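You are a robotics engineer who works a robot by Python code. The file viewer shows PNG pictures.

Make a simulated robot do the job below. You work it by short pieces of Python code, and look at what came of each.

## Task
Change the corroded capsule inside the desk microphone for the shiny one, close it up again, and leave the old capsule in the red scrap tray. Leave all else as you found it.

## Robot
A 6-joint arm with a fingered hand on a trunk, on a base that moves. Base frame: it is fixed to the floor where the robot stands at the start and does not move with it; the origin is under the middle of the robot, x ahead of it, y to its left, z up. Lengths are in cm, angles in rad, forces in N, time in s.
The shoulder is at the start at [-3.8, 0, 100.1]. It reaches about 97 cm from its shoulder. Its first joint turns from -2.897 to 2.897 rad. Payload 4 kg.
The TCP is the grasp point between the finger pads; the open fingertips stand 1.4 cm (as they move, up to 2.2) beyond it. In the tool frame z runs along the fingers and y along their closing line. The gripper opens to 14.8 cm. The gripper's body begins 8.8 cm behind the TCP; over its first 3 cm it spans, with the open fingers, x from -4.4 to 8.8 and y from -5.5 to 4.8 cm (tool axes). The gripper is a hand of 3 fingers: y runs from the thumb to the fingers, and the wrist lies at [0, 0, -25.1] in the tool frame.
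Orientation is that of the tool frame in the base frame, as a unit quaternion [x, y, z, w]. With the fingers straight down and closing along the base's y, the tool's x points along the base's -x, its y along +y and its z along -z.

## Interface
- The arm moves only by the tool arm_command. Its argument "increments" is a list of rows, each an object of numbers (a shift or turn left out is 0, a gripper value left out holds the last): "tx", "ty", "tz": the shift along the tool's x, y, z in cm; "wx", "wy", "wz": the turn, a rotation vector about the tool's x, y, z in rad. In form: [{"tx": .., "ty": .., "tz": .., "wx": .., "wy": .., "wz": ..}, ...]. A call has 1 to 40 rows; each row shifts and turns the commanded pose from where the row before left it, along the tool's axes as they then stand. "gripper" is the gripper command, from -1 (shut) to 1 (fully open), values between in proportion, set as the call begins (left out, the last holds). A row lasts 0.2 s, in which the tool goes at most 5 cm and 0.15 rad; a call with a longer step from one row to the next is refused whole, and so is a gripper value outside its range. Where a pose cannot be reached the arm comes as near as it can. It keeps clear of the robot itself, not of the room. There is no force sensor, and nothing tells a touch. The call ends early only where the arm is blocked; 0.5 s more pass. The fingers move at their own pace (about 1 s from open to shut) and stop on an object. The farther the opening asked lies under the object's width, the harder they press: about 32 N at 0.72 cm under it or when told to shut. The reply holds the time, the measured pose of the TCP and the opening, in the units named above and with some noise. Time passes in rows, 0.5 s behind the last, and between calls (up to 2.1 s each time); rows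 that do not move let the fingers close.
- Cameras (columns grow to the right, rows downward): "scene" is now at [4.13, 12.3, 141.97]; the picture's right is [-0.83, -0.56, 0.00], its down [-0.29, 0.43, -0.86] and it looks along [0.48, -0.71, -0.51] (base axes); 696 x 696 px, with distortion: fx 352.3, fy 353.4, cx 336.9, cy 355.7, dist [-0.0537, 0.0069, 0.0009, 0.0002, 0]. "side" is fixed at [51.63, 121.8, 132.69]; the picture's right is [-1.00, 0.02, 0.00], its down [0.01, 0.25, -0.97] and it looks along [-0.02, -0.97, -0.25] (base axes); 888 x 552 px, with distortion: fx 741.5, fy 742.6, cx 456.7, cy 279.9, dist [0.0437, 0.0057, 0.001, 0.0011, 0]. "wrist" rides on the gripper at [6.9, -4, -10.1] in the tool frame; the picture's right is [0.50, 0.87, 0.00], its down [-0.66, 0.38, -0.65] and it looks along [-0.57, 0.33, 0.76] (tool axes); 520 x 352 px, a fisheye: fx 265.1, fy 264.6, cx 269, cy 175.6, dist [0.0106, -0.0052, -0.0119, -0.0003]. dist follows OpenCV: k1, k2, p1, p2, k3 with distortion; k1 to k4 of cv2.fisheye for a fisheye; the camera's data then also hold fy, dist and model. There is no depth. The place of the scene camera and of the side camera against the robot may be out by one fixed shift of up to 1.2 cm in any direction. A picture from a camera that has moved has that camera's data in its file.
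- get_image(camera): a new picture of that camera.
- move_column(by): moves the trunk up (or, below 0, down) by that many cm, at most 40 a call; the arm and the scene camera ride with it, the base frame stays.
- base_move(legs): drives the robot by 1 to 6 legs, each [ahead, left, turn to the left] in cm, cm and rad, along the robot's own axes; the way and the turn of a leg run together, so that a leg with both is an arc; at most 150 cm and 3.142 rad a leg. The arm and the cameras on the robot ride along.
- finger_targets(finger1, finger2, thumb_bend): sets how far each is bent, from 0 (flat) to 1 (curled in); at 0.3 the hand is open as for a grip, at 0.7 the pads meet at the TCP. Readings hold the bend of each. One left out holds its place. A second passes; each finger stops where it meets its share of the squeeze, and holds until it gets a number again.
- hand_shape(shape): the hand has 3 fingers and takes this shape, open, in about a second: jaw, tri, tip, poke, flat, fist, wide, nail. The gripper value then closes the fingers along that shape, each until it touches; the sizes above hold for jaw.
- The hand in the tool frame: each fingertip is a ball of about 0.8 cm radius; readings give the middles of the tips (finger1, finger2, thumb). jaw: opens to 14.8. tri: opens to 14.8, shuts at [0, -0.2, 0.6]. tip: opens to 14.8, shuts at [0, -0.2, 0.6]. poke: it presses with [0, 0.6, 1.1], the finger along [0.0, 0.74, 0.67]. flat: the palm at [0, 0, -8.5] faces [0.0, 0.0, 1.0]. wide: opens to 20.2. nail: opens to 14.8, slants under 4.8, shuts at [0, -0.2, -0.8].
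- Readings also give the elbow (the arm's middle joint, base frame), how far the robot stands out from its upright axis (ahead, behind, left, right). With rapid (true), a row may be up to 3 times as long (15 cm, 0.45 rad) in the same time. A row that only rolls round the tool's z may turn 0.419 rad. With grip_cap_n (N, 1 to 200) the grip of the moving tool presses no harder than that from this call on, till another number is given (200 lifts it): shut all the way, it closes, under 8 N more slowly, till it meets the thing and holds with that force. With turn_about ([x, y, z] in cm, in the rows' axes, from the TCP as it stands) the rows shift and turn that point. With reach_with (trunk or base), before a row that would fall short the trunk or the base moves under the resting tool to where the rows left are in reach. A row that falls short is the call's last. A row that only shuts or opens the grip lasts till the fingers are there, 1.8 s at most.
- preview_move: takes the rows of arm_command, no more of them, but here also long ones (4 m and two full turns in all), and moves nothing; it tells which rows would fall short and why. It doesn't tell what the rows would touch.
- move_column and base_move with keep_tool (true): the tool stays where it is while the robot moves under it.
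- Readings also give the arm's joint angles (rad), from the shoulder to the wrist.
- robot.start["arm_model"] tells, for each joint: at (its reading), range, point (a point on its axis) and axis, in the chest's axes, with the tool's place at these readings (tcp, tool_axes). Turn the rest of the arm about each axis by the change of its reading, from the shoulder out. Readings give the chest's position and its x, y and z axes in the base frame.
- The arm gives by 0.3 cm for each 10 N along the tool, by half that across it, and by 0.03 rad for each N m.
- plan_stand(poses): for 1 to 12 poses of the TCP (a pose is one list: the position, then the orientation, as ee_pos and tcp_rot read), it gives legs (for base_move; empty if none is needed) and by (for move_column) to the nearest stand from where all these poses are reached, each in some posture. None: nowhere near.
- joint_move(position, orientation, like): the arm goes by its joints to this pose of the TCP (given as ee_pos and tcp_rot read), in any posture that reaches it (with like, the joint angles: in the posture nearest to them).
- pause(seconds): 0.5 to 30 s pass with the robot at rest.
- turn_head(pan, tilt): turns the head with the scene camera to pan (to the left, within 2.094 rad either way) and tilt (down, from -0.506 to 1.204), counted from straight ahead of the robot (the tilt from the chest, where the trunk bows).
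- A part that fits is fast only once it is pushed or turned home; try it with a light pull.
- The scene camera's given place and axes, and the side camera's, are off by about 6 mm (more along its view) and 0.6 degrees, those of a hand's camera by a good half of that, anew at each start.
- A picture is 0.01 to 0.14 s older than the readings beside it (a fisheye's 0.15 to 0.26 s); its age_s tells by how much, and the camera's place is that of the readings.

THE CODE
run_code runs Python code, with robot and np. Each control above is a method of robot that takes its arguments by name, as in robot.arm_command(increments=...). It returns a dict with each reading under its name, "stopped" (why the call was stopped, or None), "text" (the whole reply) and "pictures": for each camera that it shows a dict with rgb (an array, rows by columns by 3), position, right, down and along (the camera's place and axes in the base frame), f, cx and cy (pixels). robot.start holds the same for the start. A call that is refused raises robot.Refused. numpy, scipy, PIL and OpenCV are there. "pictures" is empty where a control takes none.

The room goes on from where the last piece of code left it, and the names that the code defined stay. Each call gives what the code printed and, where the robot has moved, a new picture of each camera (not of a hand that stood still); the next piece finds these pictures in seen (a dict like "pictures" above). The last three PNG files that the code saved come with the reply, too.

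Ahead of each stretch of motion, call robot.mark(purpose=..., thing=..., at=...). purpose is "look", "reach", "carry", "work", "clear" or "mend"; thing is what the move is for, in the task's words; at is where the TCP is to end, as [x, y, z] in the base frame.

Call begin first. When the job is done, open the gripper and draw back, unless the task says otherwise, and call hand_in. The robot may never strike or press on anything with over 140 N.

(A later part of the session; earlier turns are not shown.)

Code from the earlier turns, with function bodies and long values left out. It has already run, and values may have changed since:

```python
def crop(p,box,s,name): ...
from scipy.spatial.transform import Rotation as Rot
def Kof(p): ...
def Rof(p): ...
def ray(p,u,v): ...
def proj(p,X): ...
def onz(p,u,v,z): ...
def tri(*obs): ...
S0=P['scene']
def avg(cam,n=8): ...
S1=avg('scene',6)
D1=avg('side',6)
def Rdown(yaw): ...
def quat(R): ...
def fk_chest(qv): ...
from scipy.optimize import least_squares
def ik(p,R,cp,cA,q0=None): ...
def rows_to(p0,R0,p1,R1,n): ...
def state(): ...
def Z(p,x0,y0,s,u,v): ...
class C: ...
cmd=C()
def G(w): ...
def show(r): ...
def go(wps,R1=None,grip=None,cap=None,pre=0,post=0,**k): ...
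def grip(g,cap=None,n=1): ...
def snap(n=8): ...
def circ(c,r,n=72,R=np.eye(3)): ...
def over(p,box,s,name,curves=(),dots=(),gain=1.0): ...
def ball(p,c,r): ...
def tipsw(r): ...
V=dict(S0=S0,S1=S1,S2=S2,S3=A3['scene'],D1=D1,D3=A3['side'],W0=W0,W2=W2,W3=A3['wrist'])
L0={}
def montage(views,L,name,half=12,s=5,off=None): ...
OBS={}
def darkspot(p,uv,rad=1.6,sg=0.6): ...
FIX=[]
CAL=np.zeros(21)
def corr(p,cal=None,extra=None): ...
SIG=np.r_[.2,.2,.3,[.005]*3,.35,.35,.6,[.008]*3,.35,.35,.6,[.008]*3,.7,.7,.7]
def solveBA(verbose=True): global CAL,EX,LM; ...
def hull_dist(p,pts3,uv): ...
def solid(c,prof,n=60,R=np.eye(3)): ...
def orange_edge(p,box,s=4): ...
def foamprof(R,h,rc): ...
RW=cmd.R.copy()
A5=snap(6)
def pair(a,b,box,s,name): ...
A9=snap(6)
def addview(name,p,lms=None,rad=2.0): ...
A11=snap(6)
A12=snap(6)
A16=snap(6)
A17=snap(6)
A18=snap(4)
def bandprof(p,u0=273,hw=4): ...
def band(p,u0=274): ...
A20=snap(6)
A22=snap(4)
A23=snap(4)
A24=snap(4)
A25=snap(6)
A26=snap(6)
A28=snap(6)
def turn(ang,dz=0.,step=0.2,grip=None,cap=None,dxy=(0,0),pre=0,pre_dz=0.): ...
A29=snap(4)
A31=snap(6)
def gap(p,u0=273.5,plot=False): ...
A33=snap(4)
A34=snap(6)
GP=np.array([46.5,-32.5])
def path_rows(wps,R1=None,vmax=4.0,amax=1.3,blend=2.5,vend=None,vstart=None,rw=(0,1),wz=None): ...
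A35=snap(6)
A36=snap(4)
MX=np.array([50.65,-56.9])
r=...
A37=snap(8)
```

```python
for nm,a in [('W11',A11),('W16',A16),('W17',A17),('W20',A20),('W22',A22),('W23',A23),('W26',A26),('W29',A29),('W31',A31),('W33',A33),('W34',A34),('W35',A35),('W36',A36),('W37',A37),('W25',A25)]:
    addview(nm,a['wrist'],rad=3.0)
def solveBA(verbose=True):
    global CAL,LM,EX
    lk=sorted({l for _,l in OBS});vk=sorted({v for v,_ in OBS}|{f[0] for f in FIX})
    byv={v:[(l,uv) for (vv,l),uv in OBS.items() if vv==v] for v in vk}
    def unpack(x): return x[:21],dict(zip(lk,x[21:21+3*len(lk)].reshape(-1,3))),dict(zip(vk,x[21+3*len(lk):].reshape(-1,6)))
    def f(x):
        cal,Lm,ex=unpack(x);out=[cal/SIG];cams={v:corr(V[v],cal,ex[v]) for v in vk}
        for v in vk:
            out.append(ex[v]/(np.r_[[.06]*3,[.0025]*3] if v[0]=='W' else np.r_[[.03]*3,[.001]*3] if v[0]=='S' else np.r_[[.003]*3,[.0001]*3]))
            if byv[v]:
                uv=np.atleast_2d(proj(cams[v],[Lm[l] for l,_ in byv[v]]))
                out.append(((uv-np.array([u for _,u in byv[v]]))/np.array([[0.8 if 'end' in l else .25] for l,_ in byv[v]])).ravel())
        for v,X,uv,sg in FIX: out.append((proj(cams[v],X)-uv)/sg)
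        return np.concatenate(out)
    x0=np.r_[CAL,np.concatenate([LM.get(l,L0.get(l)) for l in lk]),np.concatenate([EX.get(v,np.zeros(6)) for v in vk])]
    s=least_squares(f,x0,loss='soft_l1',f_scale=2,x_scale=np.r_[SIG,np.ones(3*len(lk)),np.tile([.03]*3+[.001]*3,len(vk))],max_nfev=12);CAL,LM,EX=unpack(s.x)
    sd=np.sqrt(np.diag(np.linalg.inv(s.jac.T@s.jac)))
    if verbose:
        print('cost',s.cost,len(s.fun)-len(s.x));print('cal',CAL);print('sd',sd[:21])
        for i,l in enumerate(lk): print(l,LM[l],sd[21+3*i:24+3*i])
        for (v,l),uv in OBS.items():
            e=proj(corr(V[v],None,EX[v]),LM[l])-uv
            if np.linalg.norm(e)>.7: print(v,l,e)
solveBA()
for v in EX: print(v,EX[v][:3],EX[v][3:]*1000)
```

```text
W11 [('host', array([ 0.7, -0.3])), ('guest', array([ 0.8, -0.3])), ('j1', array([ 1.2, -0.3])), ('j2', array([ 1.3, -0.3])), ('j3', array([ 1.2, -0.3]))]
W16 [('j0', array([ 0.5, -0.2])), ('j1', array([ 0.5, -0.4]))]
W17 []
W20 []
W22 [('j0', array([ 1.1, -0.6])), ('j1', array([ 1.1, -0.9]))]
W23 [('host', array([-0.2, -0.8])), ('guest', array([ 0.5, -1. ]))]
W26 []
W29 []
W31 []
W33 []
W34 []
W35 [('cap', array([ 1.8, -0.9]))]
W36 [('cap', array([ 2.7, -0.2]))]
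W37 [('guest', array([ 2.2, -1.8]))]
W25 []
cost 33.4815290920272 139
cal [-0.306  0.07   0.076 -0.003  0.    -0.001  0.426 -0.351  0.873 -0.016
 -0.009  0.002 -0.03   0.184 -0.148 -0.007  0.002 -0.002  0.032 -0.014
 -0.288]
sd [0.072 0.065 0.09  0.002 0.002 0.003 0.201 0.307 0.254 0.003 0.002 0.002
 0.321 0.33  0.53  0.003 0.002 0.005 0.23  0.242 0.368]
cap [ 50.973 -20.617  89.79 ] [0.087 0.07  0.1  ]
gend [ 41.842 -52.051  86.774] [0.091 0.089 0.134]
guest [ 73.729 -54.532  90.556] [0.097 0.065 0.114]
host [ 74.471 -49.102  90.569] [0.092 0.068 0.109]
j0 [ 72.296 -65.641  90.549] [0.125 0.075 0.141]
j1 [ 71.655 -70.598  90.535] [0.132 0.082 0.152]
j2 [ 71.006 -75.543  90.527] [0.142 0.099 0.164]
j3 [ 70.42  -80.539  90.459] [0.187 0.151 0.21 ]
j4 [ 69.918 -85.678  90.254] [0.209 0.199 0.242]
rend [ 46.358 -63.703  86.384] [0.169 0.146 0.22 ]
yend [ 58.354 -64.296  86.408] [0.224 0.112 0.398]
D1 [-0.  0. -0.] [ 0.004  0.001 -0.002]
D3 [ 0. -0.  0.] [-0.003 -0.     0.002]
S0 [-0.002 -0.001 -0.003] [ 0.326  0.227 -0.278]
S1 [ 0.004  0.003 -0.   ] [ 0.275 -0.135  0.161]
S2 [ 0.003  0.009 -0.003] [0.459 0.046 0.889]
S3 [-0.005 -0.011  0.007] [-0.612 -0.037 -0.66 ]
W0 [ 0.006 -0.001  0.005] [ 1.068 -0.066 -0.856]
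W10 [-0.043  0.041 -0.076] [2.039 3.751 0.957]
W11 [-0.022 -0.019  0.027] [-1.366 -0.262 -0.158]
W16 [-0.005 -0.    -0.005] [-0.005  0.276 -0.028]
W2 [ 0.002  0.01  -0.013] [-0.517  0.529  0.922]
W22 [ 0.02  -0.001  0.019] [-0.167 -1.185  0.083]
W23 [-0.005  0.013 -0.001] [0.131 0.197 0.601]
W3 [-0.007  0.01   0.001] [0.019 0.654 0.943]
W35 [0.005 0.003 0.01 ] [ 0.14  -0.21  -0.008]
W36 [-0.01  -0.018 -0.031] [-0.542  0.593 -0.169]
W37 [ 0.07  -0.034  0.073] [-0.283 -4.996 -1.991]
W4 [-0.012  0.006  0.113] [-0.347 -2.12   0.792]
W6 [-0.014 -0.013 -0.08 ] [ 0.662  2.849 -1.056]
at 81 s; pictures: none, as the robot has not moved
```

```python
for i in range(5):
    q_=robot.get_image(camera='wrist');p=q_['pictures']['wrist']
    u=darkspot(p,OBS[('W37','guest')],2,.8)
    print(q_['taken'],p['position'],p['along'],p['right'],p['age_s'],u)
print(V['W37']['position'],V['W37']['along'],OBS[('W37','guest')])
Vs=V;V={k:corr(v) for k,v in Vs.items()}
LL={k:LM[k] for k in ['host','guest','cap','j0','j1','j2','j3','j4','gend','rend','yend']}
montage(['W17','W20','W25','W26','W29','W31','W33','W34','W37'],LL,'a.png');V=Vs
```

```text
[ 44.87 -62.49 114.2 ] [ 0.463  0.464 -0.755] [-0.707  0.707  0.001] 0.205 [166.379 202.958]
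 [ 44.87 -62.49 114.2 ] [ 0.463  0.464 -0.755] [-0.707  0.707  0.001] 0.205 [166.379 202.958]
 [ 44.87 -62.49 114.2 ] [ 0.463  0.464 -0.755] [-0.707  0.707  0.001] 0.205 [166.379 202.958]
 [ 44.87 -62.49 114.2 ] [ 0.463  0.464 -0.755] [-0.707  0.707  0.001] 0.205 [166.479 202.958]
 [ 44.87 -62.49 114.2 ] [ 0.463  0.464 -0.755] [-0.707  0.707  0.001] 0.205 [166.479 202.958]
[ 44.87 -62.49 114.2 ] [ 0.463  0.463 -0.755] [166.379 202.958]
at 81 s; pictures: a.png
```

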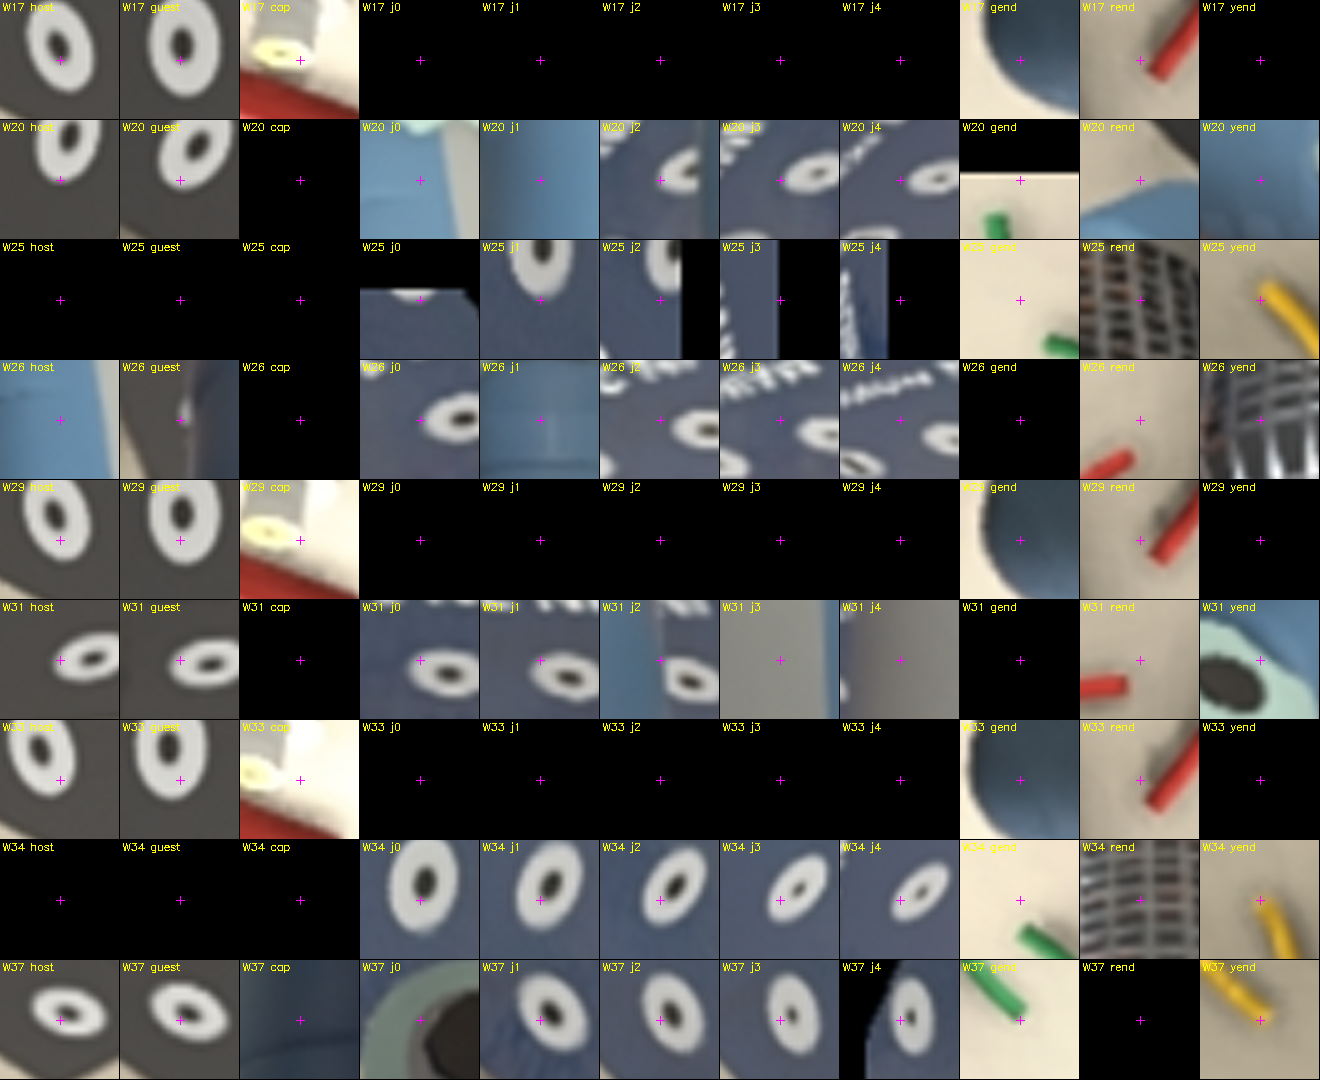

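```python
for k in [k for k in OBS if k[0] in ('W23','W37','W35','W10','W6')]: del OBS[k]
for k in ('W23','W37','W35','W10','W6'): EX.pop(k,None)
for nm,a in [('W5',A5),('W12',A12),('W18',A18),('W24',A24),('W9',A9),('W28',A28)]: addview(nm,a['wrist'],rad=3.0)
solveBA()
MX=np.array([50.65,-56.85])
def miccv(M,zc=101.72): return [circ([*M,98.9],1.9),circ([*M,99.5],1.62),circ([*M,99.5],1.1),circ([*M,zc],1.1)]
over(corr(A37['wrist']),(235,70,315,160),10,'a.png',miccv(MX))
over(corr(A37['scene']),(360,275,400,320),18,'b.png',miccv(MX))
over(corr(A37['side']),(425,200,460,240),20,'c.png',miccv(MX))
```

```text
W5 [('host', array([-0.7,  0.2])), ('guest', array([-0.8,  0.4])), ('j1', array([-0.6,  0.3])), ('j2', array([-0.5,  0.3])), ('j3', array([-0.5,  0.3]))]
W12 [('host', array([-0.4,  1.4])), ('j0', array([-0.7,  1.4])), ('j1', array([-0.6,  1.4])), ('j2', array([-0.7,  1.3])), ('j3', array([-0.8,  1.2]))]
W18 [('host', array([0.5, 1.4])), ('guest', array([0.2, 1.5]))]
W24 [('host', array([1.5, 0.3])), ('guest', array([1.4, 0.4]))]
W9 []
W28 [('guest', array([-1.6,  0. ])), ('j0', array([-1.8, -0.9])), ('j1', array([-1.7, -0.9]))]
cost 31.25820434987489 141
cal [-0.262  0.05   0.034 -0.002 -0.    -0.001  0.396 -0.307  0.863 -0.015
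 -0.008  0.002 -0.018  0.154 -0.089 -0.007  0.002 -0.003  0.017  0.011
 -0.286]
sd [0.071 0.067 0.091 0.002 0.002 0.003 0.2   0.302 0.253 0.003 0.002 0.002
 0.321 0.326 0.528 0.003 0.002 0.005 0.231 0.245 0.365]
cap [ 50.93  -20.628  89.813] [0.088 0.075 0.1  ]
gend [ 41.794 -52.058  86.804] [0.089 0.09  0.135]
guest [ 73.654 -54.562  90.628] [0.092 0.069 0.115]
host [ 74.391 -49.139  90.62 ] [0.088 0.074 0.11 ]
j0 [ 72.215 -65.676  90.605] [0.122 0.075 0.14 ]
j1 [ 71.561 -70.612  90.604] [0.131 0.084 0.152]
j2 [ 70.886 -75.53   90.614] [0.141 0.102 0.164]
j3 [ 70.267 -80.491  90.579] [0.189 0.157 0.209]
j4 [ 69.755 -85.626  90.361] [0.21  0.201 0.241]
rend [ 46.293 -63.713  86.431] [0.168 0.146 0.22 ]
yend [ 58.283 -64.307  86.467] [0.223 0.113 0.397]
at 81 s; pictures: a.png, b.png, c.png
```

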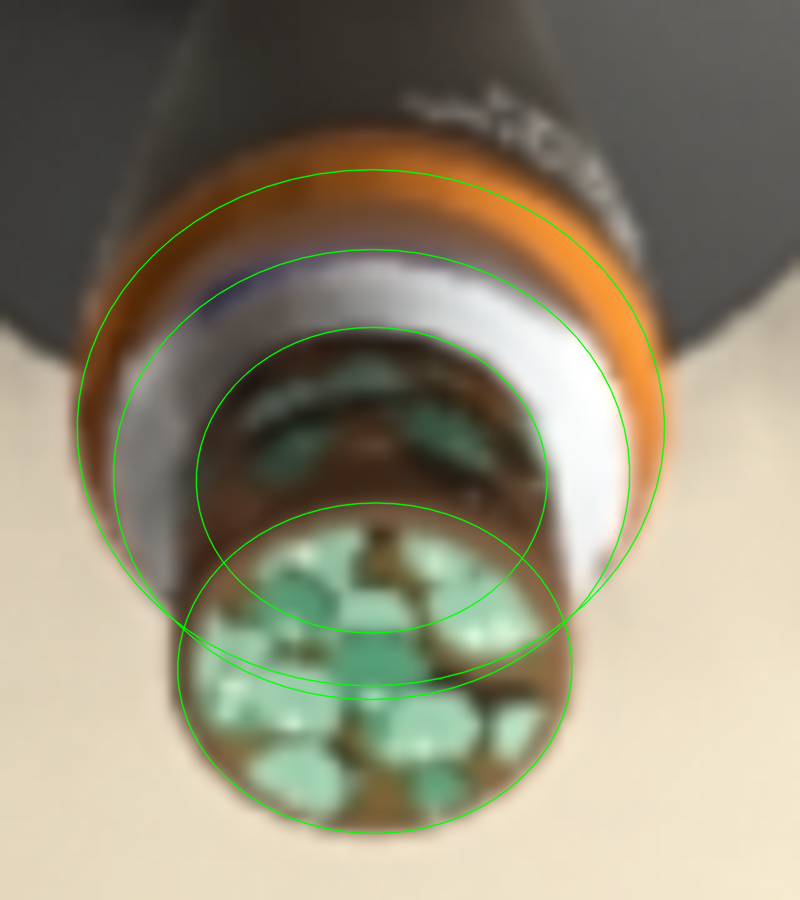

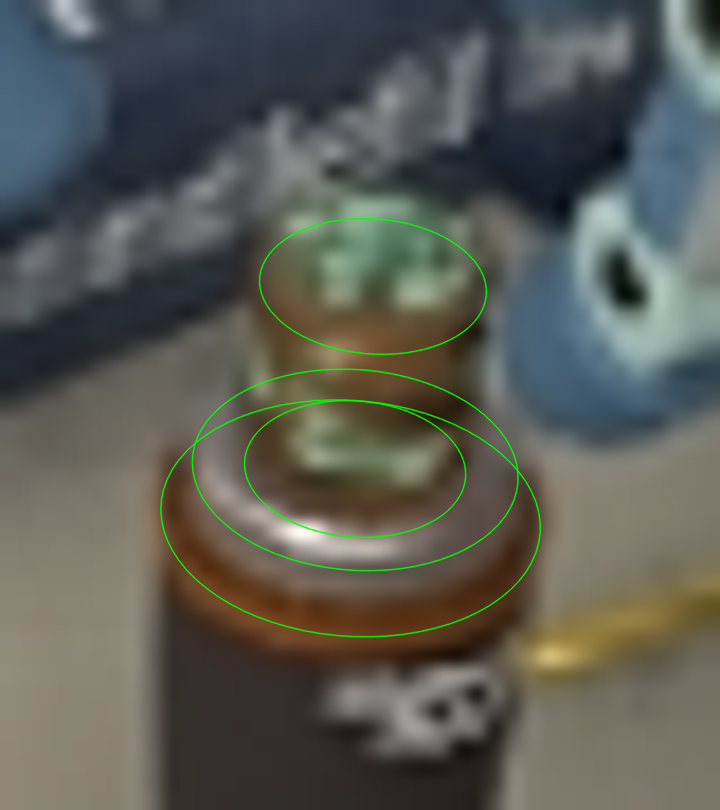

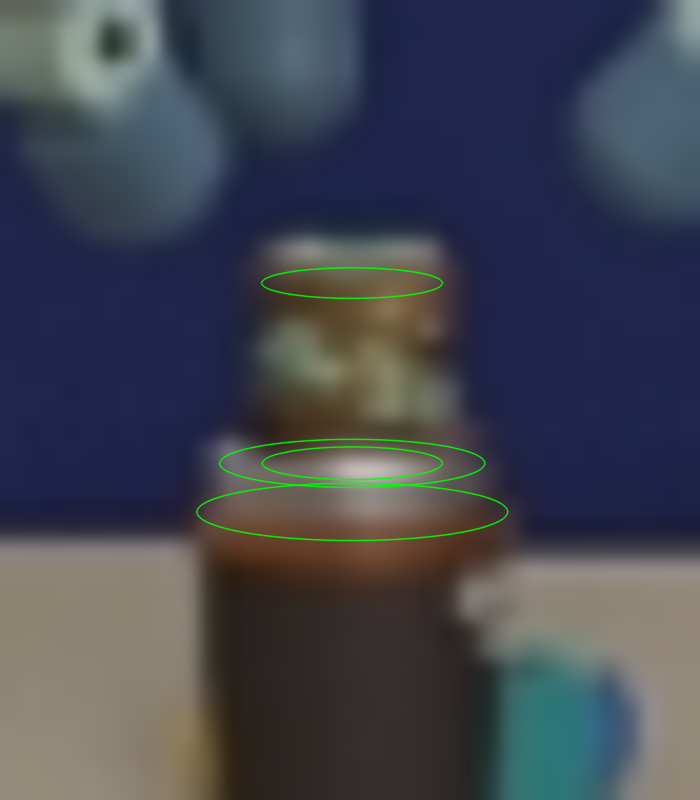

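```python
robot.mark(purpose='reach',thing='corroded capsule',at=[*MX,101.5])
r=go([cmd.p+[0.05,0.03,-2.75]],grip=G(3.8),vmax=1.2,amax=0.7,post=1)
A38=snap(6);r38=r
r=grip(-1,cap=16)
A39=snap(6);r39=r
pair(A38['wrist'],A39['wrist'],(220,70,330,190),6,'a.png')
pair(A38['side'],A39['side'],(420,185,470,245),12,'b.png')
pair(A38['scene'],A39['scene'],(355,265,405,330),12,'c.png')
```

```text
t 82.5 stop None pos [50.62, -56.89, 101.52] err [-0.2  -0.12 -0.03] rot err [0.002 0.    0.004] w 3.67 
   tips [[2.35, 1.31, 0.57], [-2.34, 1.35, 0.57], [-0.01, -2.69, 0.67]] bend [0.6, 0.6, 0.6] chest [5.3, -31.91, 100.64]
t 83.9 stop None pos [50.64, -56.94, 101.49] err [-0.18 -0.17 -0.06] rot err [0.002 0.    0.004] w 1.87 
   tips [[1.35, 0.77, 0.58], [-1.38, 0.91, 0.51], [-0.02, -1.68, 0.58]] bend [0.66, 0.66, 0.65] chest [5.31, -31.93, 100.64]
at 84 s; pictures: scene, wrist, side, a.png, b.png, c.png
```

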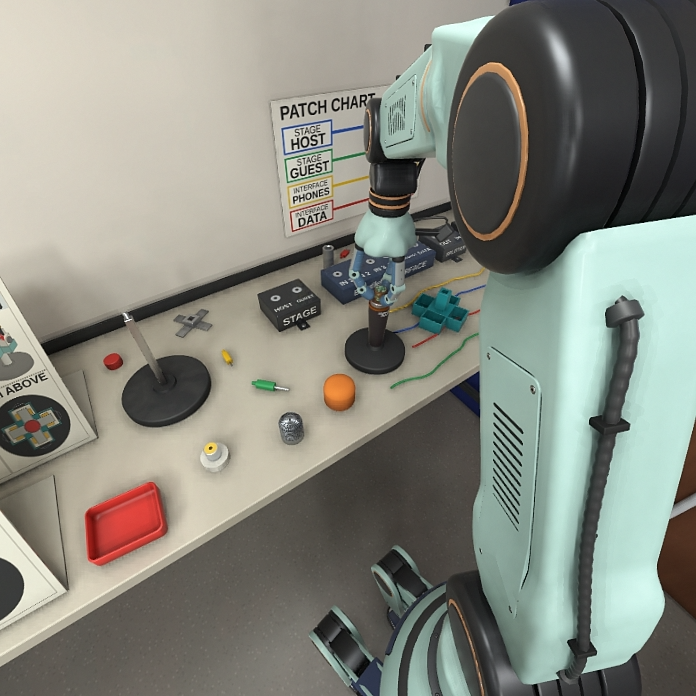

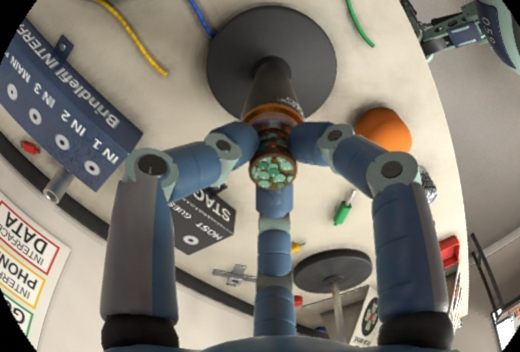

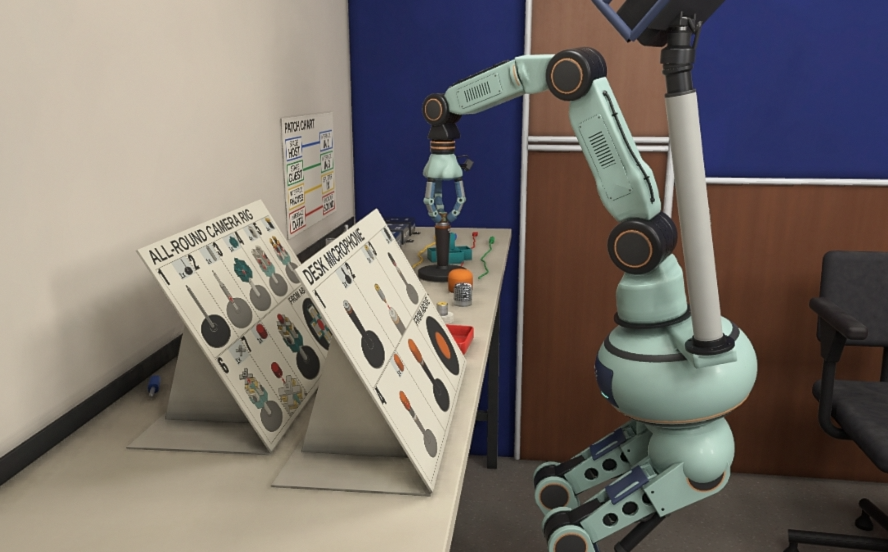

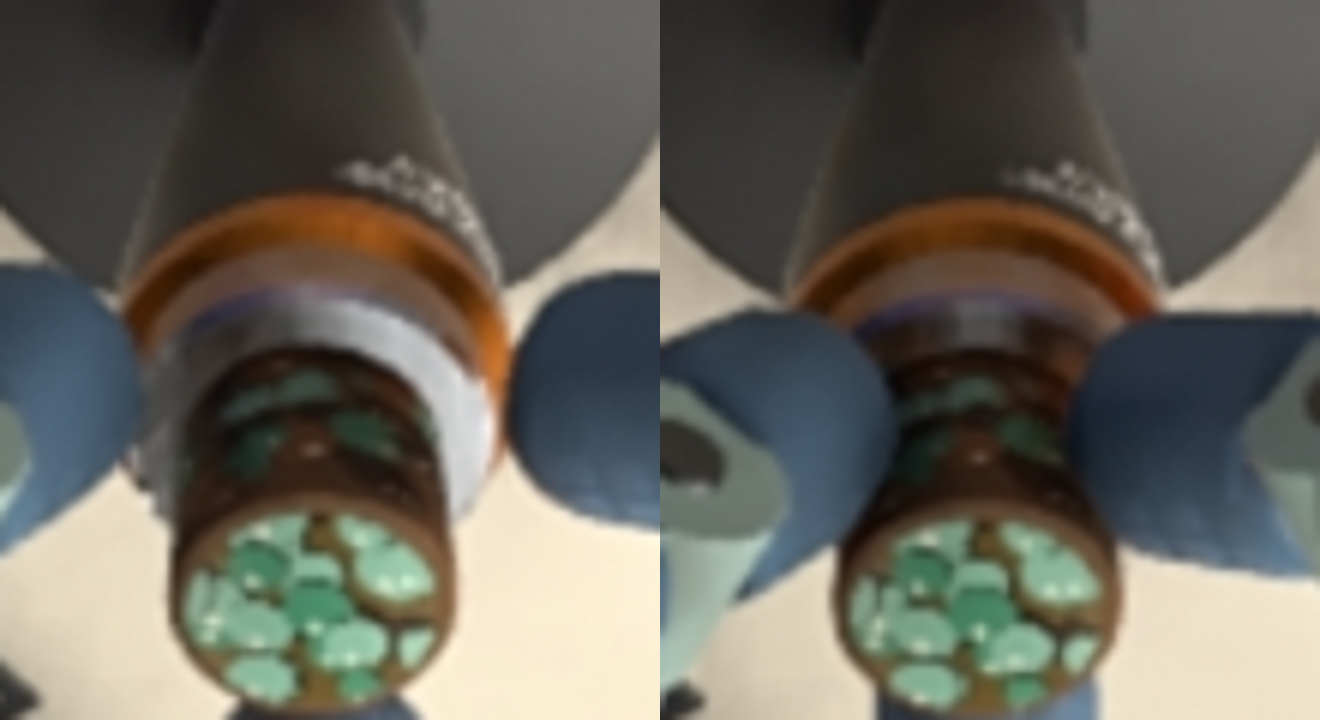

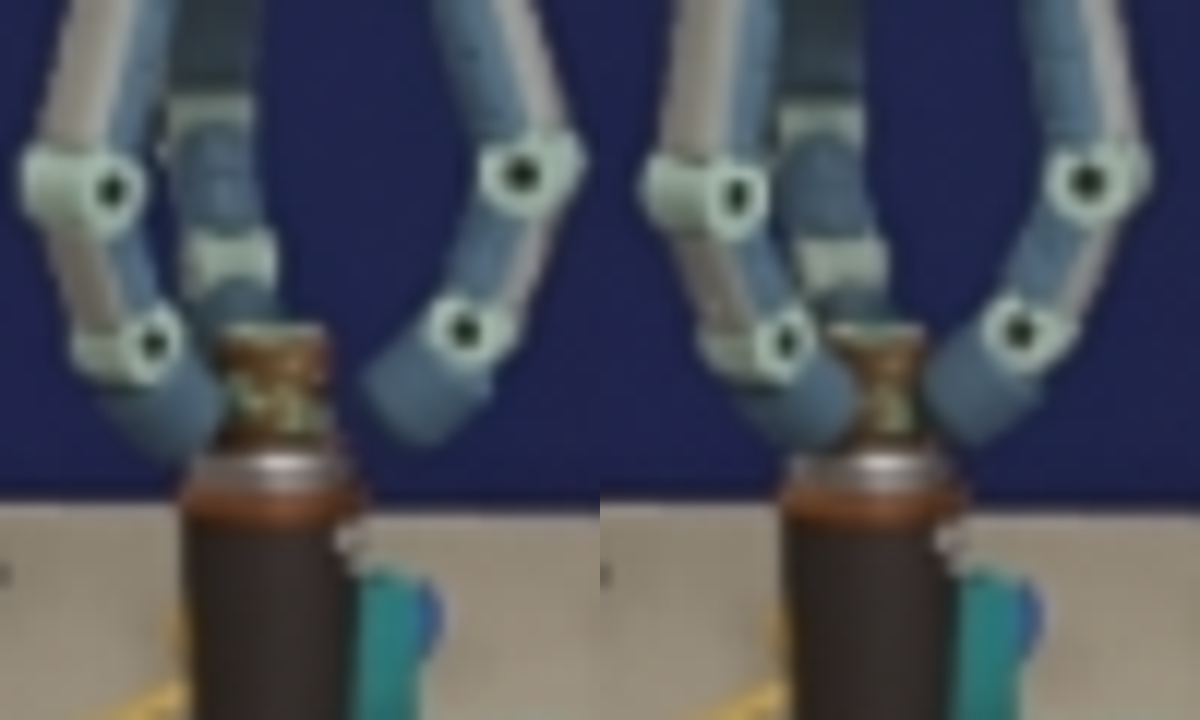

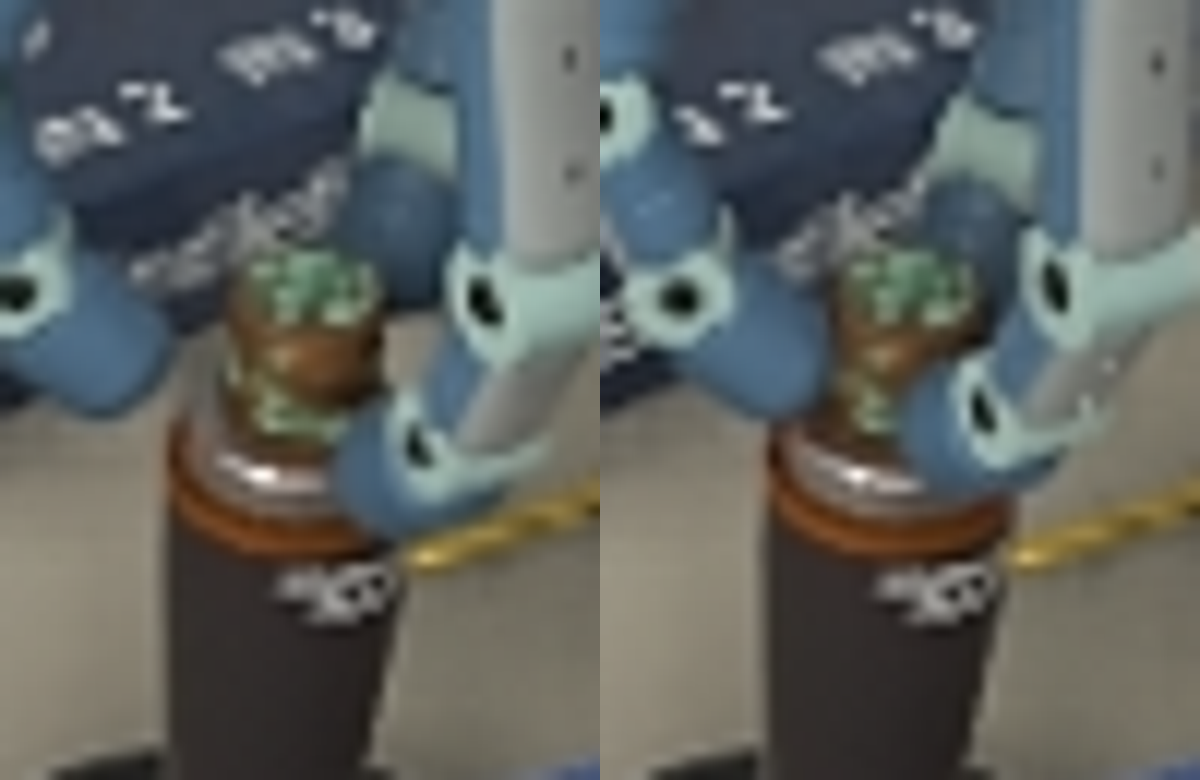

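```python
robot.mark(purpose='work',thing='pull the corroded capsule out',at=[*MX,104.5])
r=go([cmd.p+[0,0,0.65]],vmax=0.25,amax=0.5)
A40=snap(6);r40=r
pair(A39['wrist'],A40['wrist'],(220,70,330,190),6,'a.png')
pair(A39['side'],A40['side'],(410,185,480,290),9,'b.png')
pair(A39['scene'],A40['scene'],(355,265,405,330),12,'c.png')
```

```text
t 85.2 stop None pos [50.71, -56.96, 102.23] err [-0.11 -0.19  0.03] rot err [0.002 0.    0.004] w 1.87 
   tips [[1.34, 0.82, 0.49], [-1.42, 0.77, 0.42], [-0.02, -1.68, 0.58]] bend [0.66, 0.66, 0.65] chest [5.3, -31.91, 100.64]
at 85 s; pictures: scene, wrist, side, a.png, b.png, c.png
```

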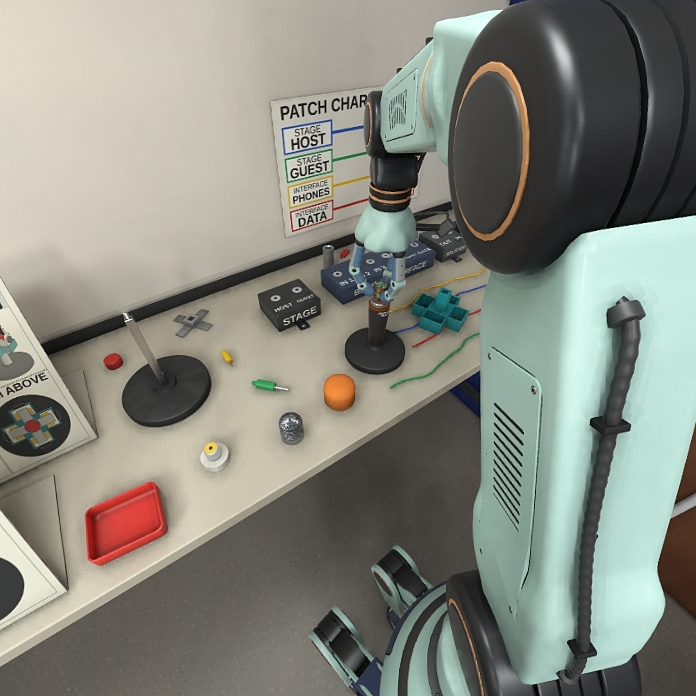

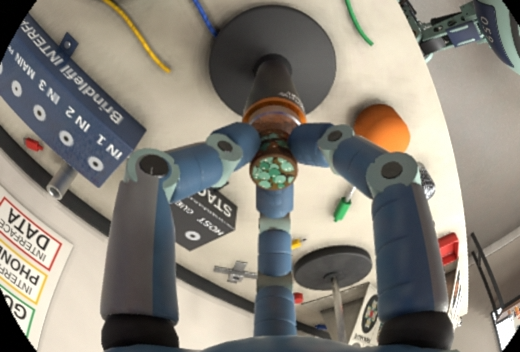

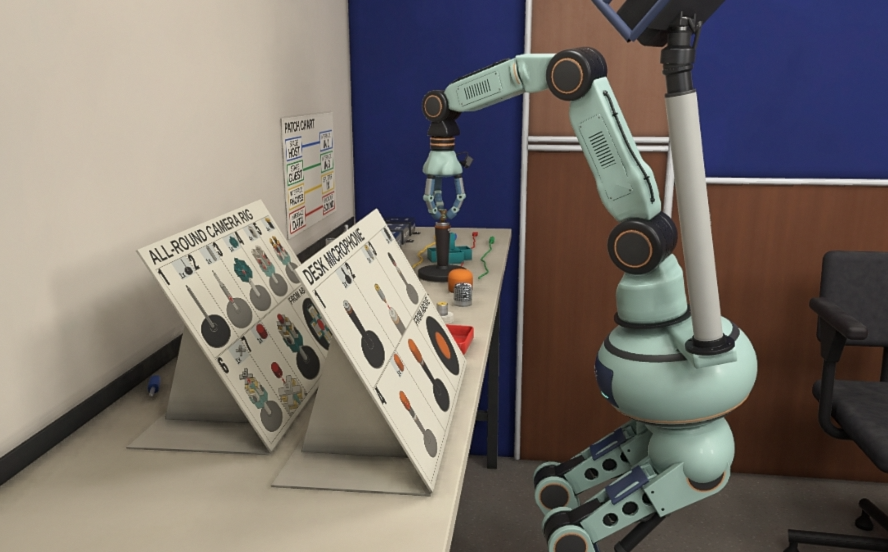

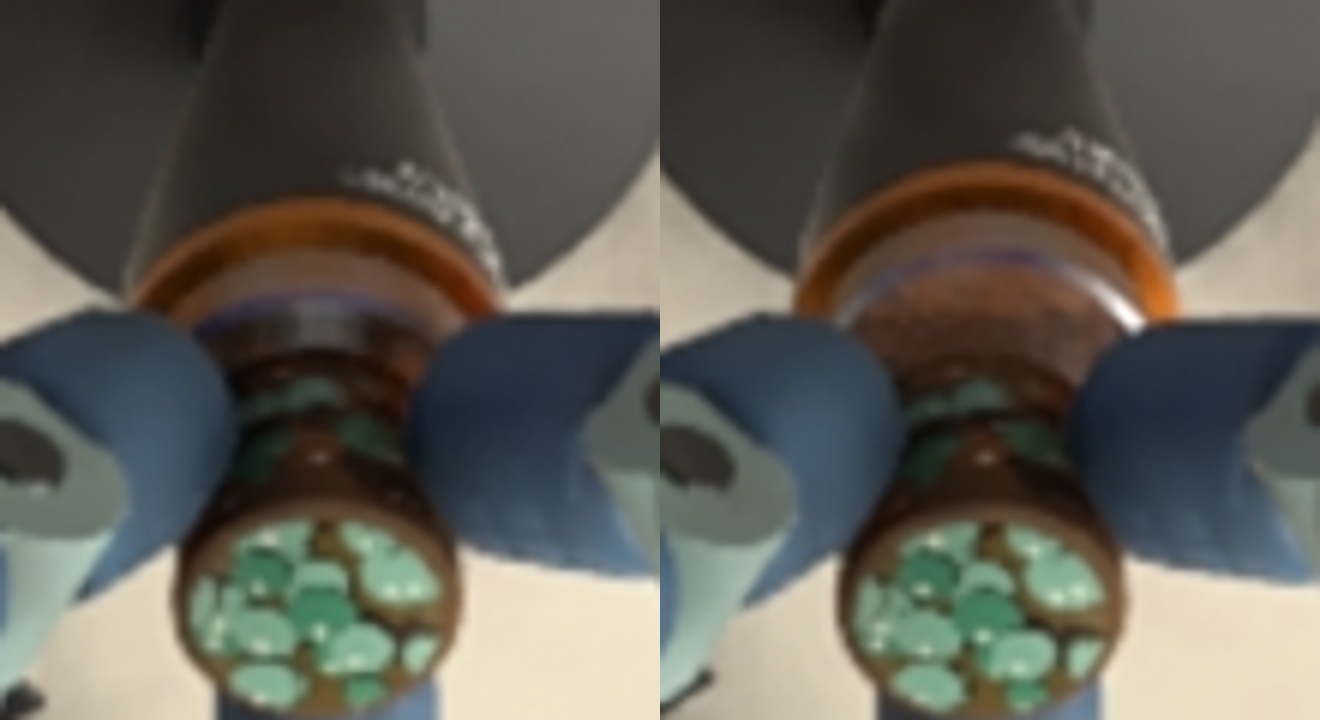

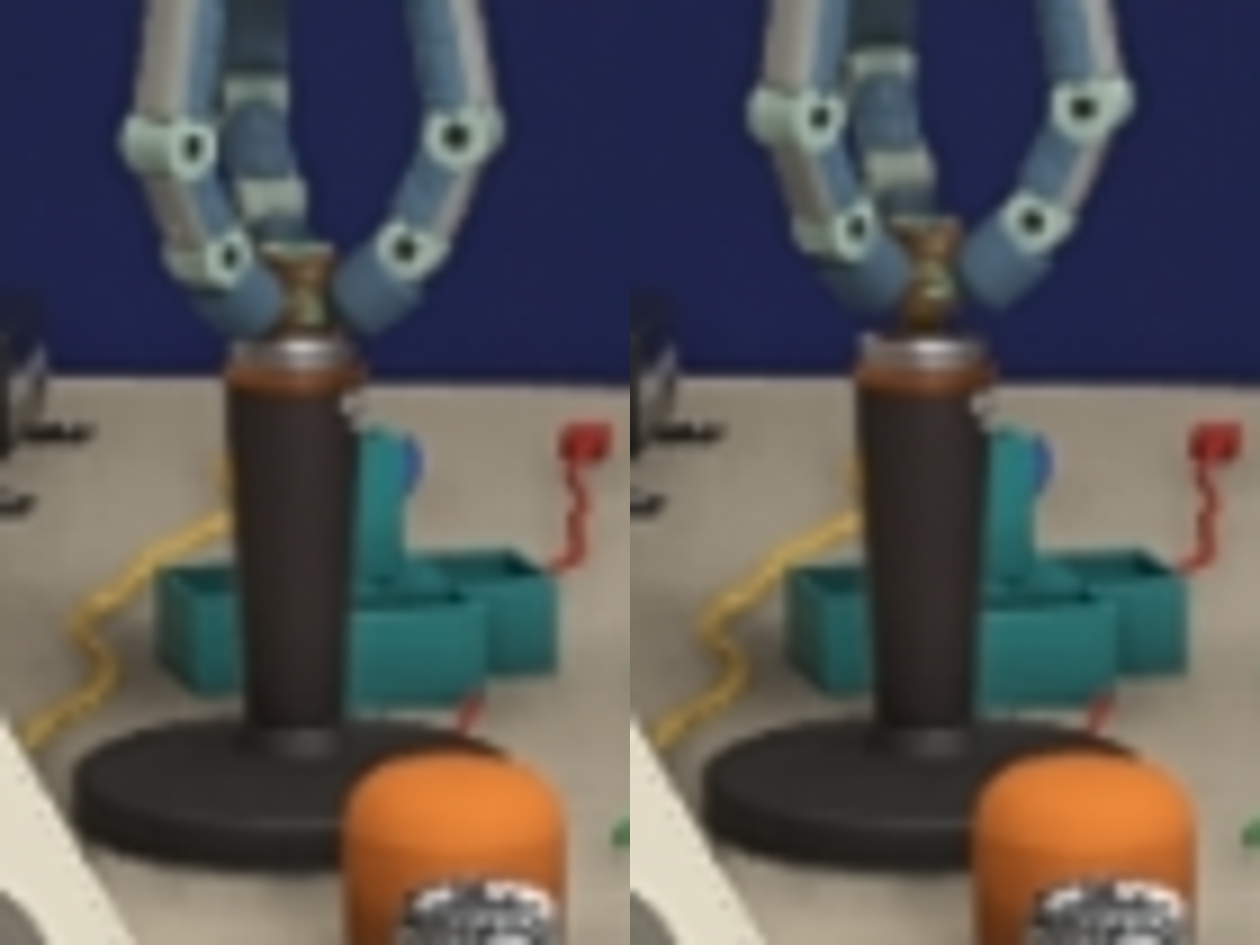

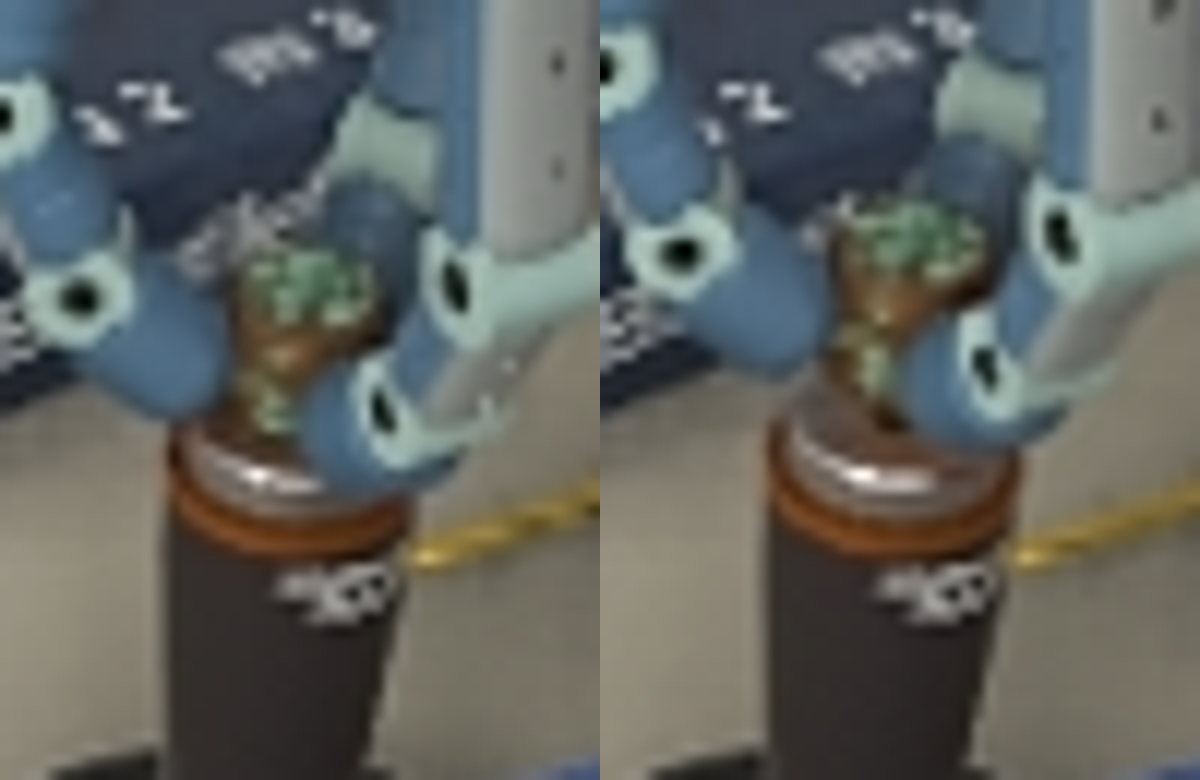

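```python
r=go([cmd.p+[0,0,1.6]],vmax=0.8,amax=0.6,post=1)
A41=snap(8);r41=r
over(A41['wrist'],(220,60,330,190),8,'a.png',gain=1.3)
pair(A40['side'],A41['side'],(420,190,465,240),15,'b.png')
pair(A40['scene'],A41['scene'],(355,265,405,330),12,'c.png')
Sx=corr(A41['scene']);S1c=corr(S1);Dx=corr(D1);S0c=corr(S0)
print('tray corner',tri((S0c,140+620/8-.5,410+610/8-.5),(Dx,400+512/7-.5,185+993/7-.5),(S1c,445+408/6-.5,370+420/6-.5)))
cs=[onz(S0c,140+u/8-.5,410+v/8-.5,88.6) for u,v in [(480,440),(625,610),(215,875),(88,665)]];print(cs,np.mean(cs,0))
cs=[onz(Sx,u,v,88.6) for u,v in [(154,483),(167,522),(92,560),(85,513)]];print(cs,np.mean(cs,0))
print('board top corner',tri((S1c,205+1240/5,250+108/5),(Dx,270+372/3.5,180+100/3.5)),'bottom',tri((Dx,270+686/3.5,180+632/3.5),(S1c,205+1150/5,250+952/5)))
```

```text
t 86.5 stop None pos [50.61, -56.86, 103.85] err [-0.21 -0.09  0.05] rot err [ 0.002 -0.002  0.004] w 1.9 
   tips [[1.34, 0.82, 0.49], [-1.42, 0.77, 0.42], [-0.02, -1.68, 0.58]] bend [0.66, 0.66, 0.65] chest [5.3, -31.91, 100.64]
tray corner (array([45.425, -9.742, 88.682]), [0.23, 0.24, 0.06])
[array([ 52.454, -11.215,  88.6  ]), array([ 45.651, -10.007,  88.6  ]), array([47.405, -0.634, 88.6  ]), array([54.363, -1.993, 88.6  ])] [49.968 -5.962 88.6  ]
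[array([ 52.064, -11.5  ,  88.6  ]), array([ 45.431, -10.641,  88.6  ]), array([47.325, -0.92 , 88.6  ]), array([54.312, -2.033, 88.6  ])] [49.783 -6.273 88.6  ]
board top corner (array([ 61.658,   1.828, 112.495]), [0.1, 0.1]) bottom (array([46.918,  3.356, 86.713]), [0.06, 0.06])
at 87 s; pictures: scene, wrist, side, a.png, b.png, c.png
```

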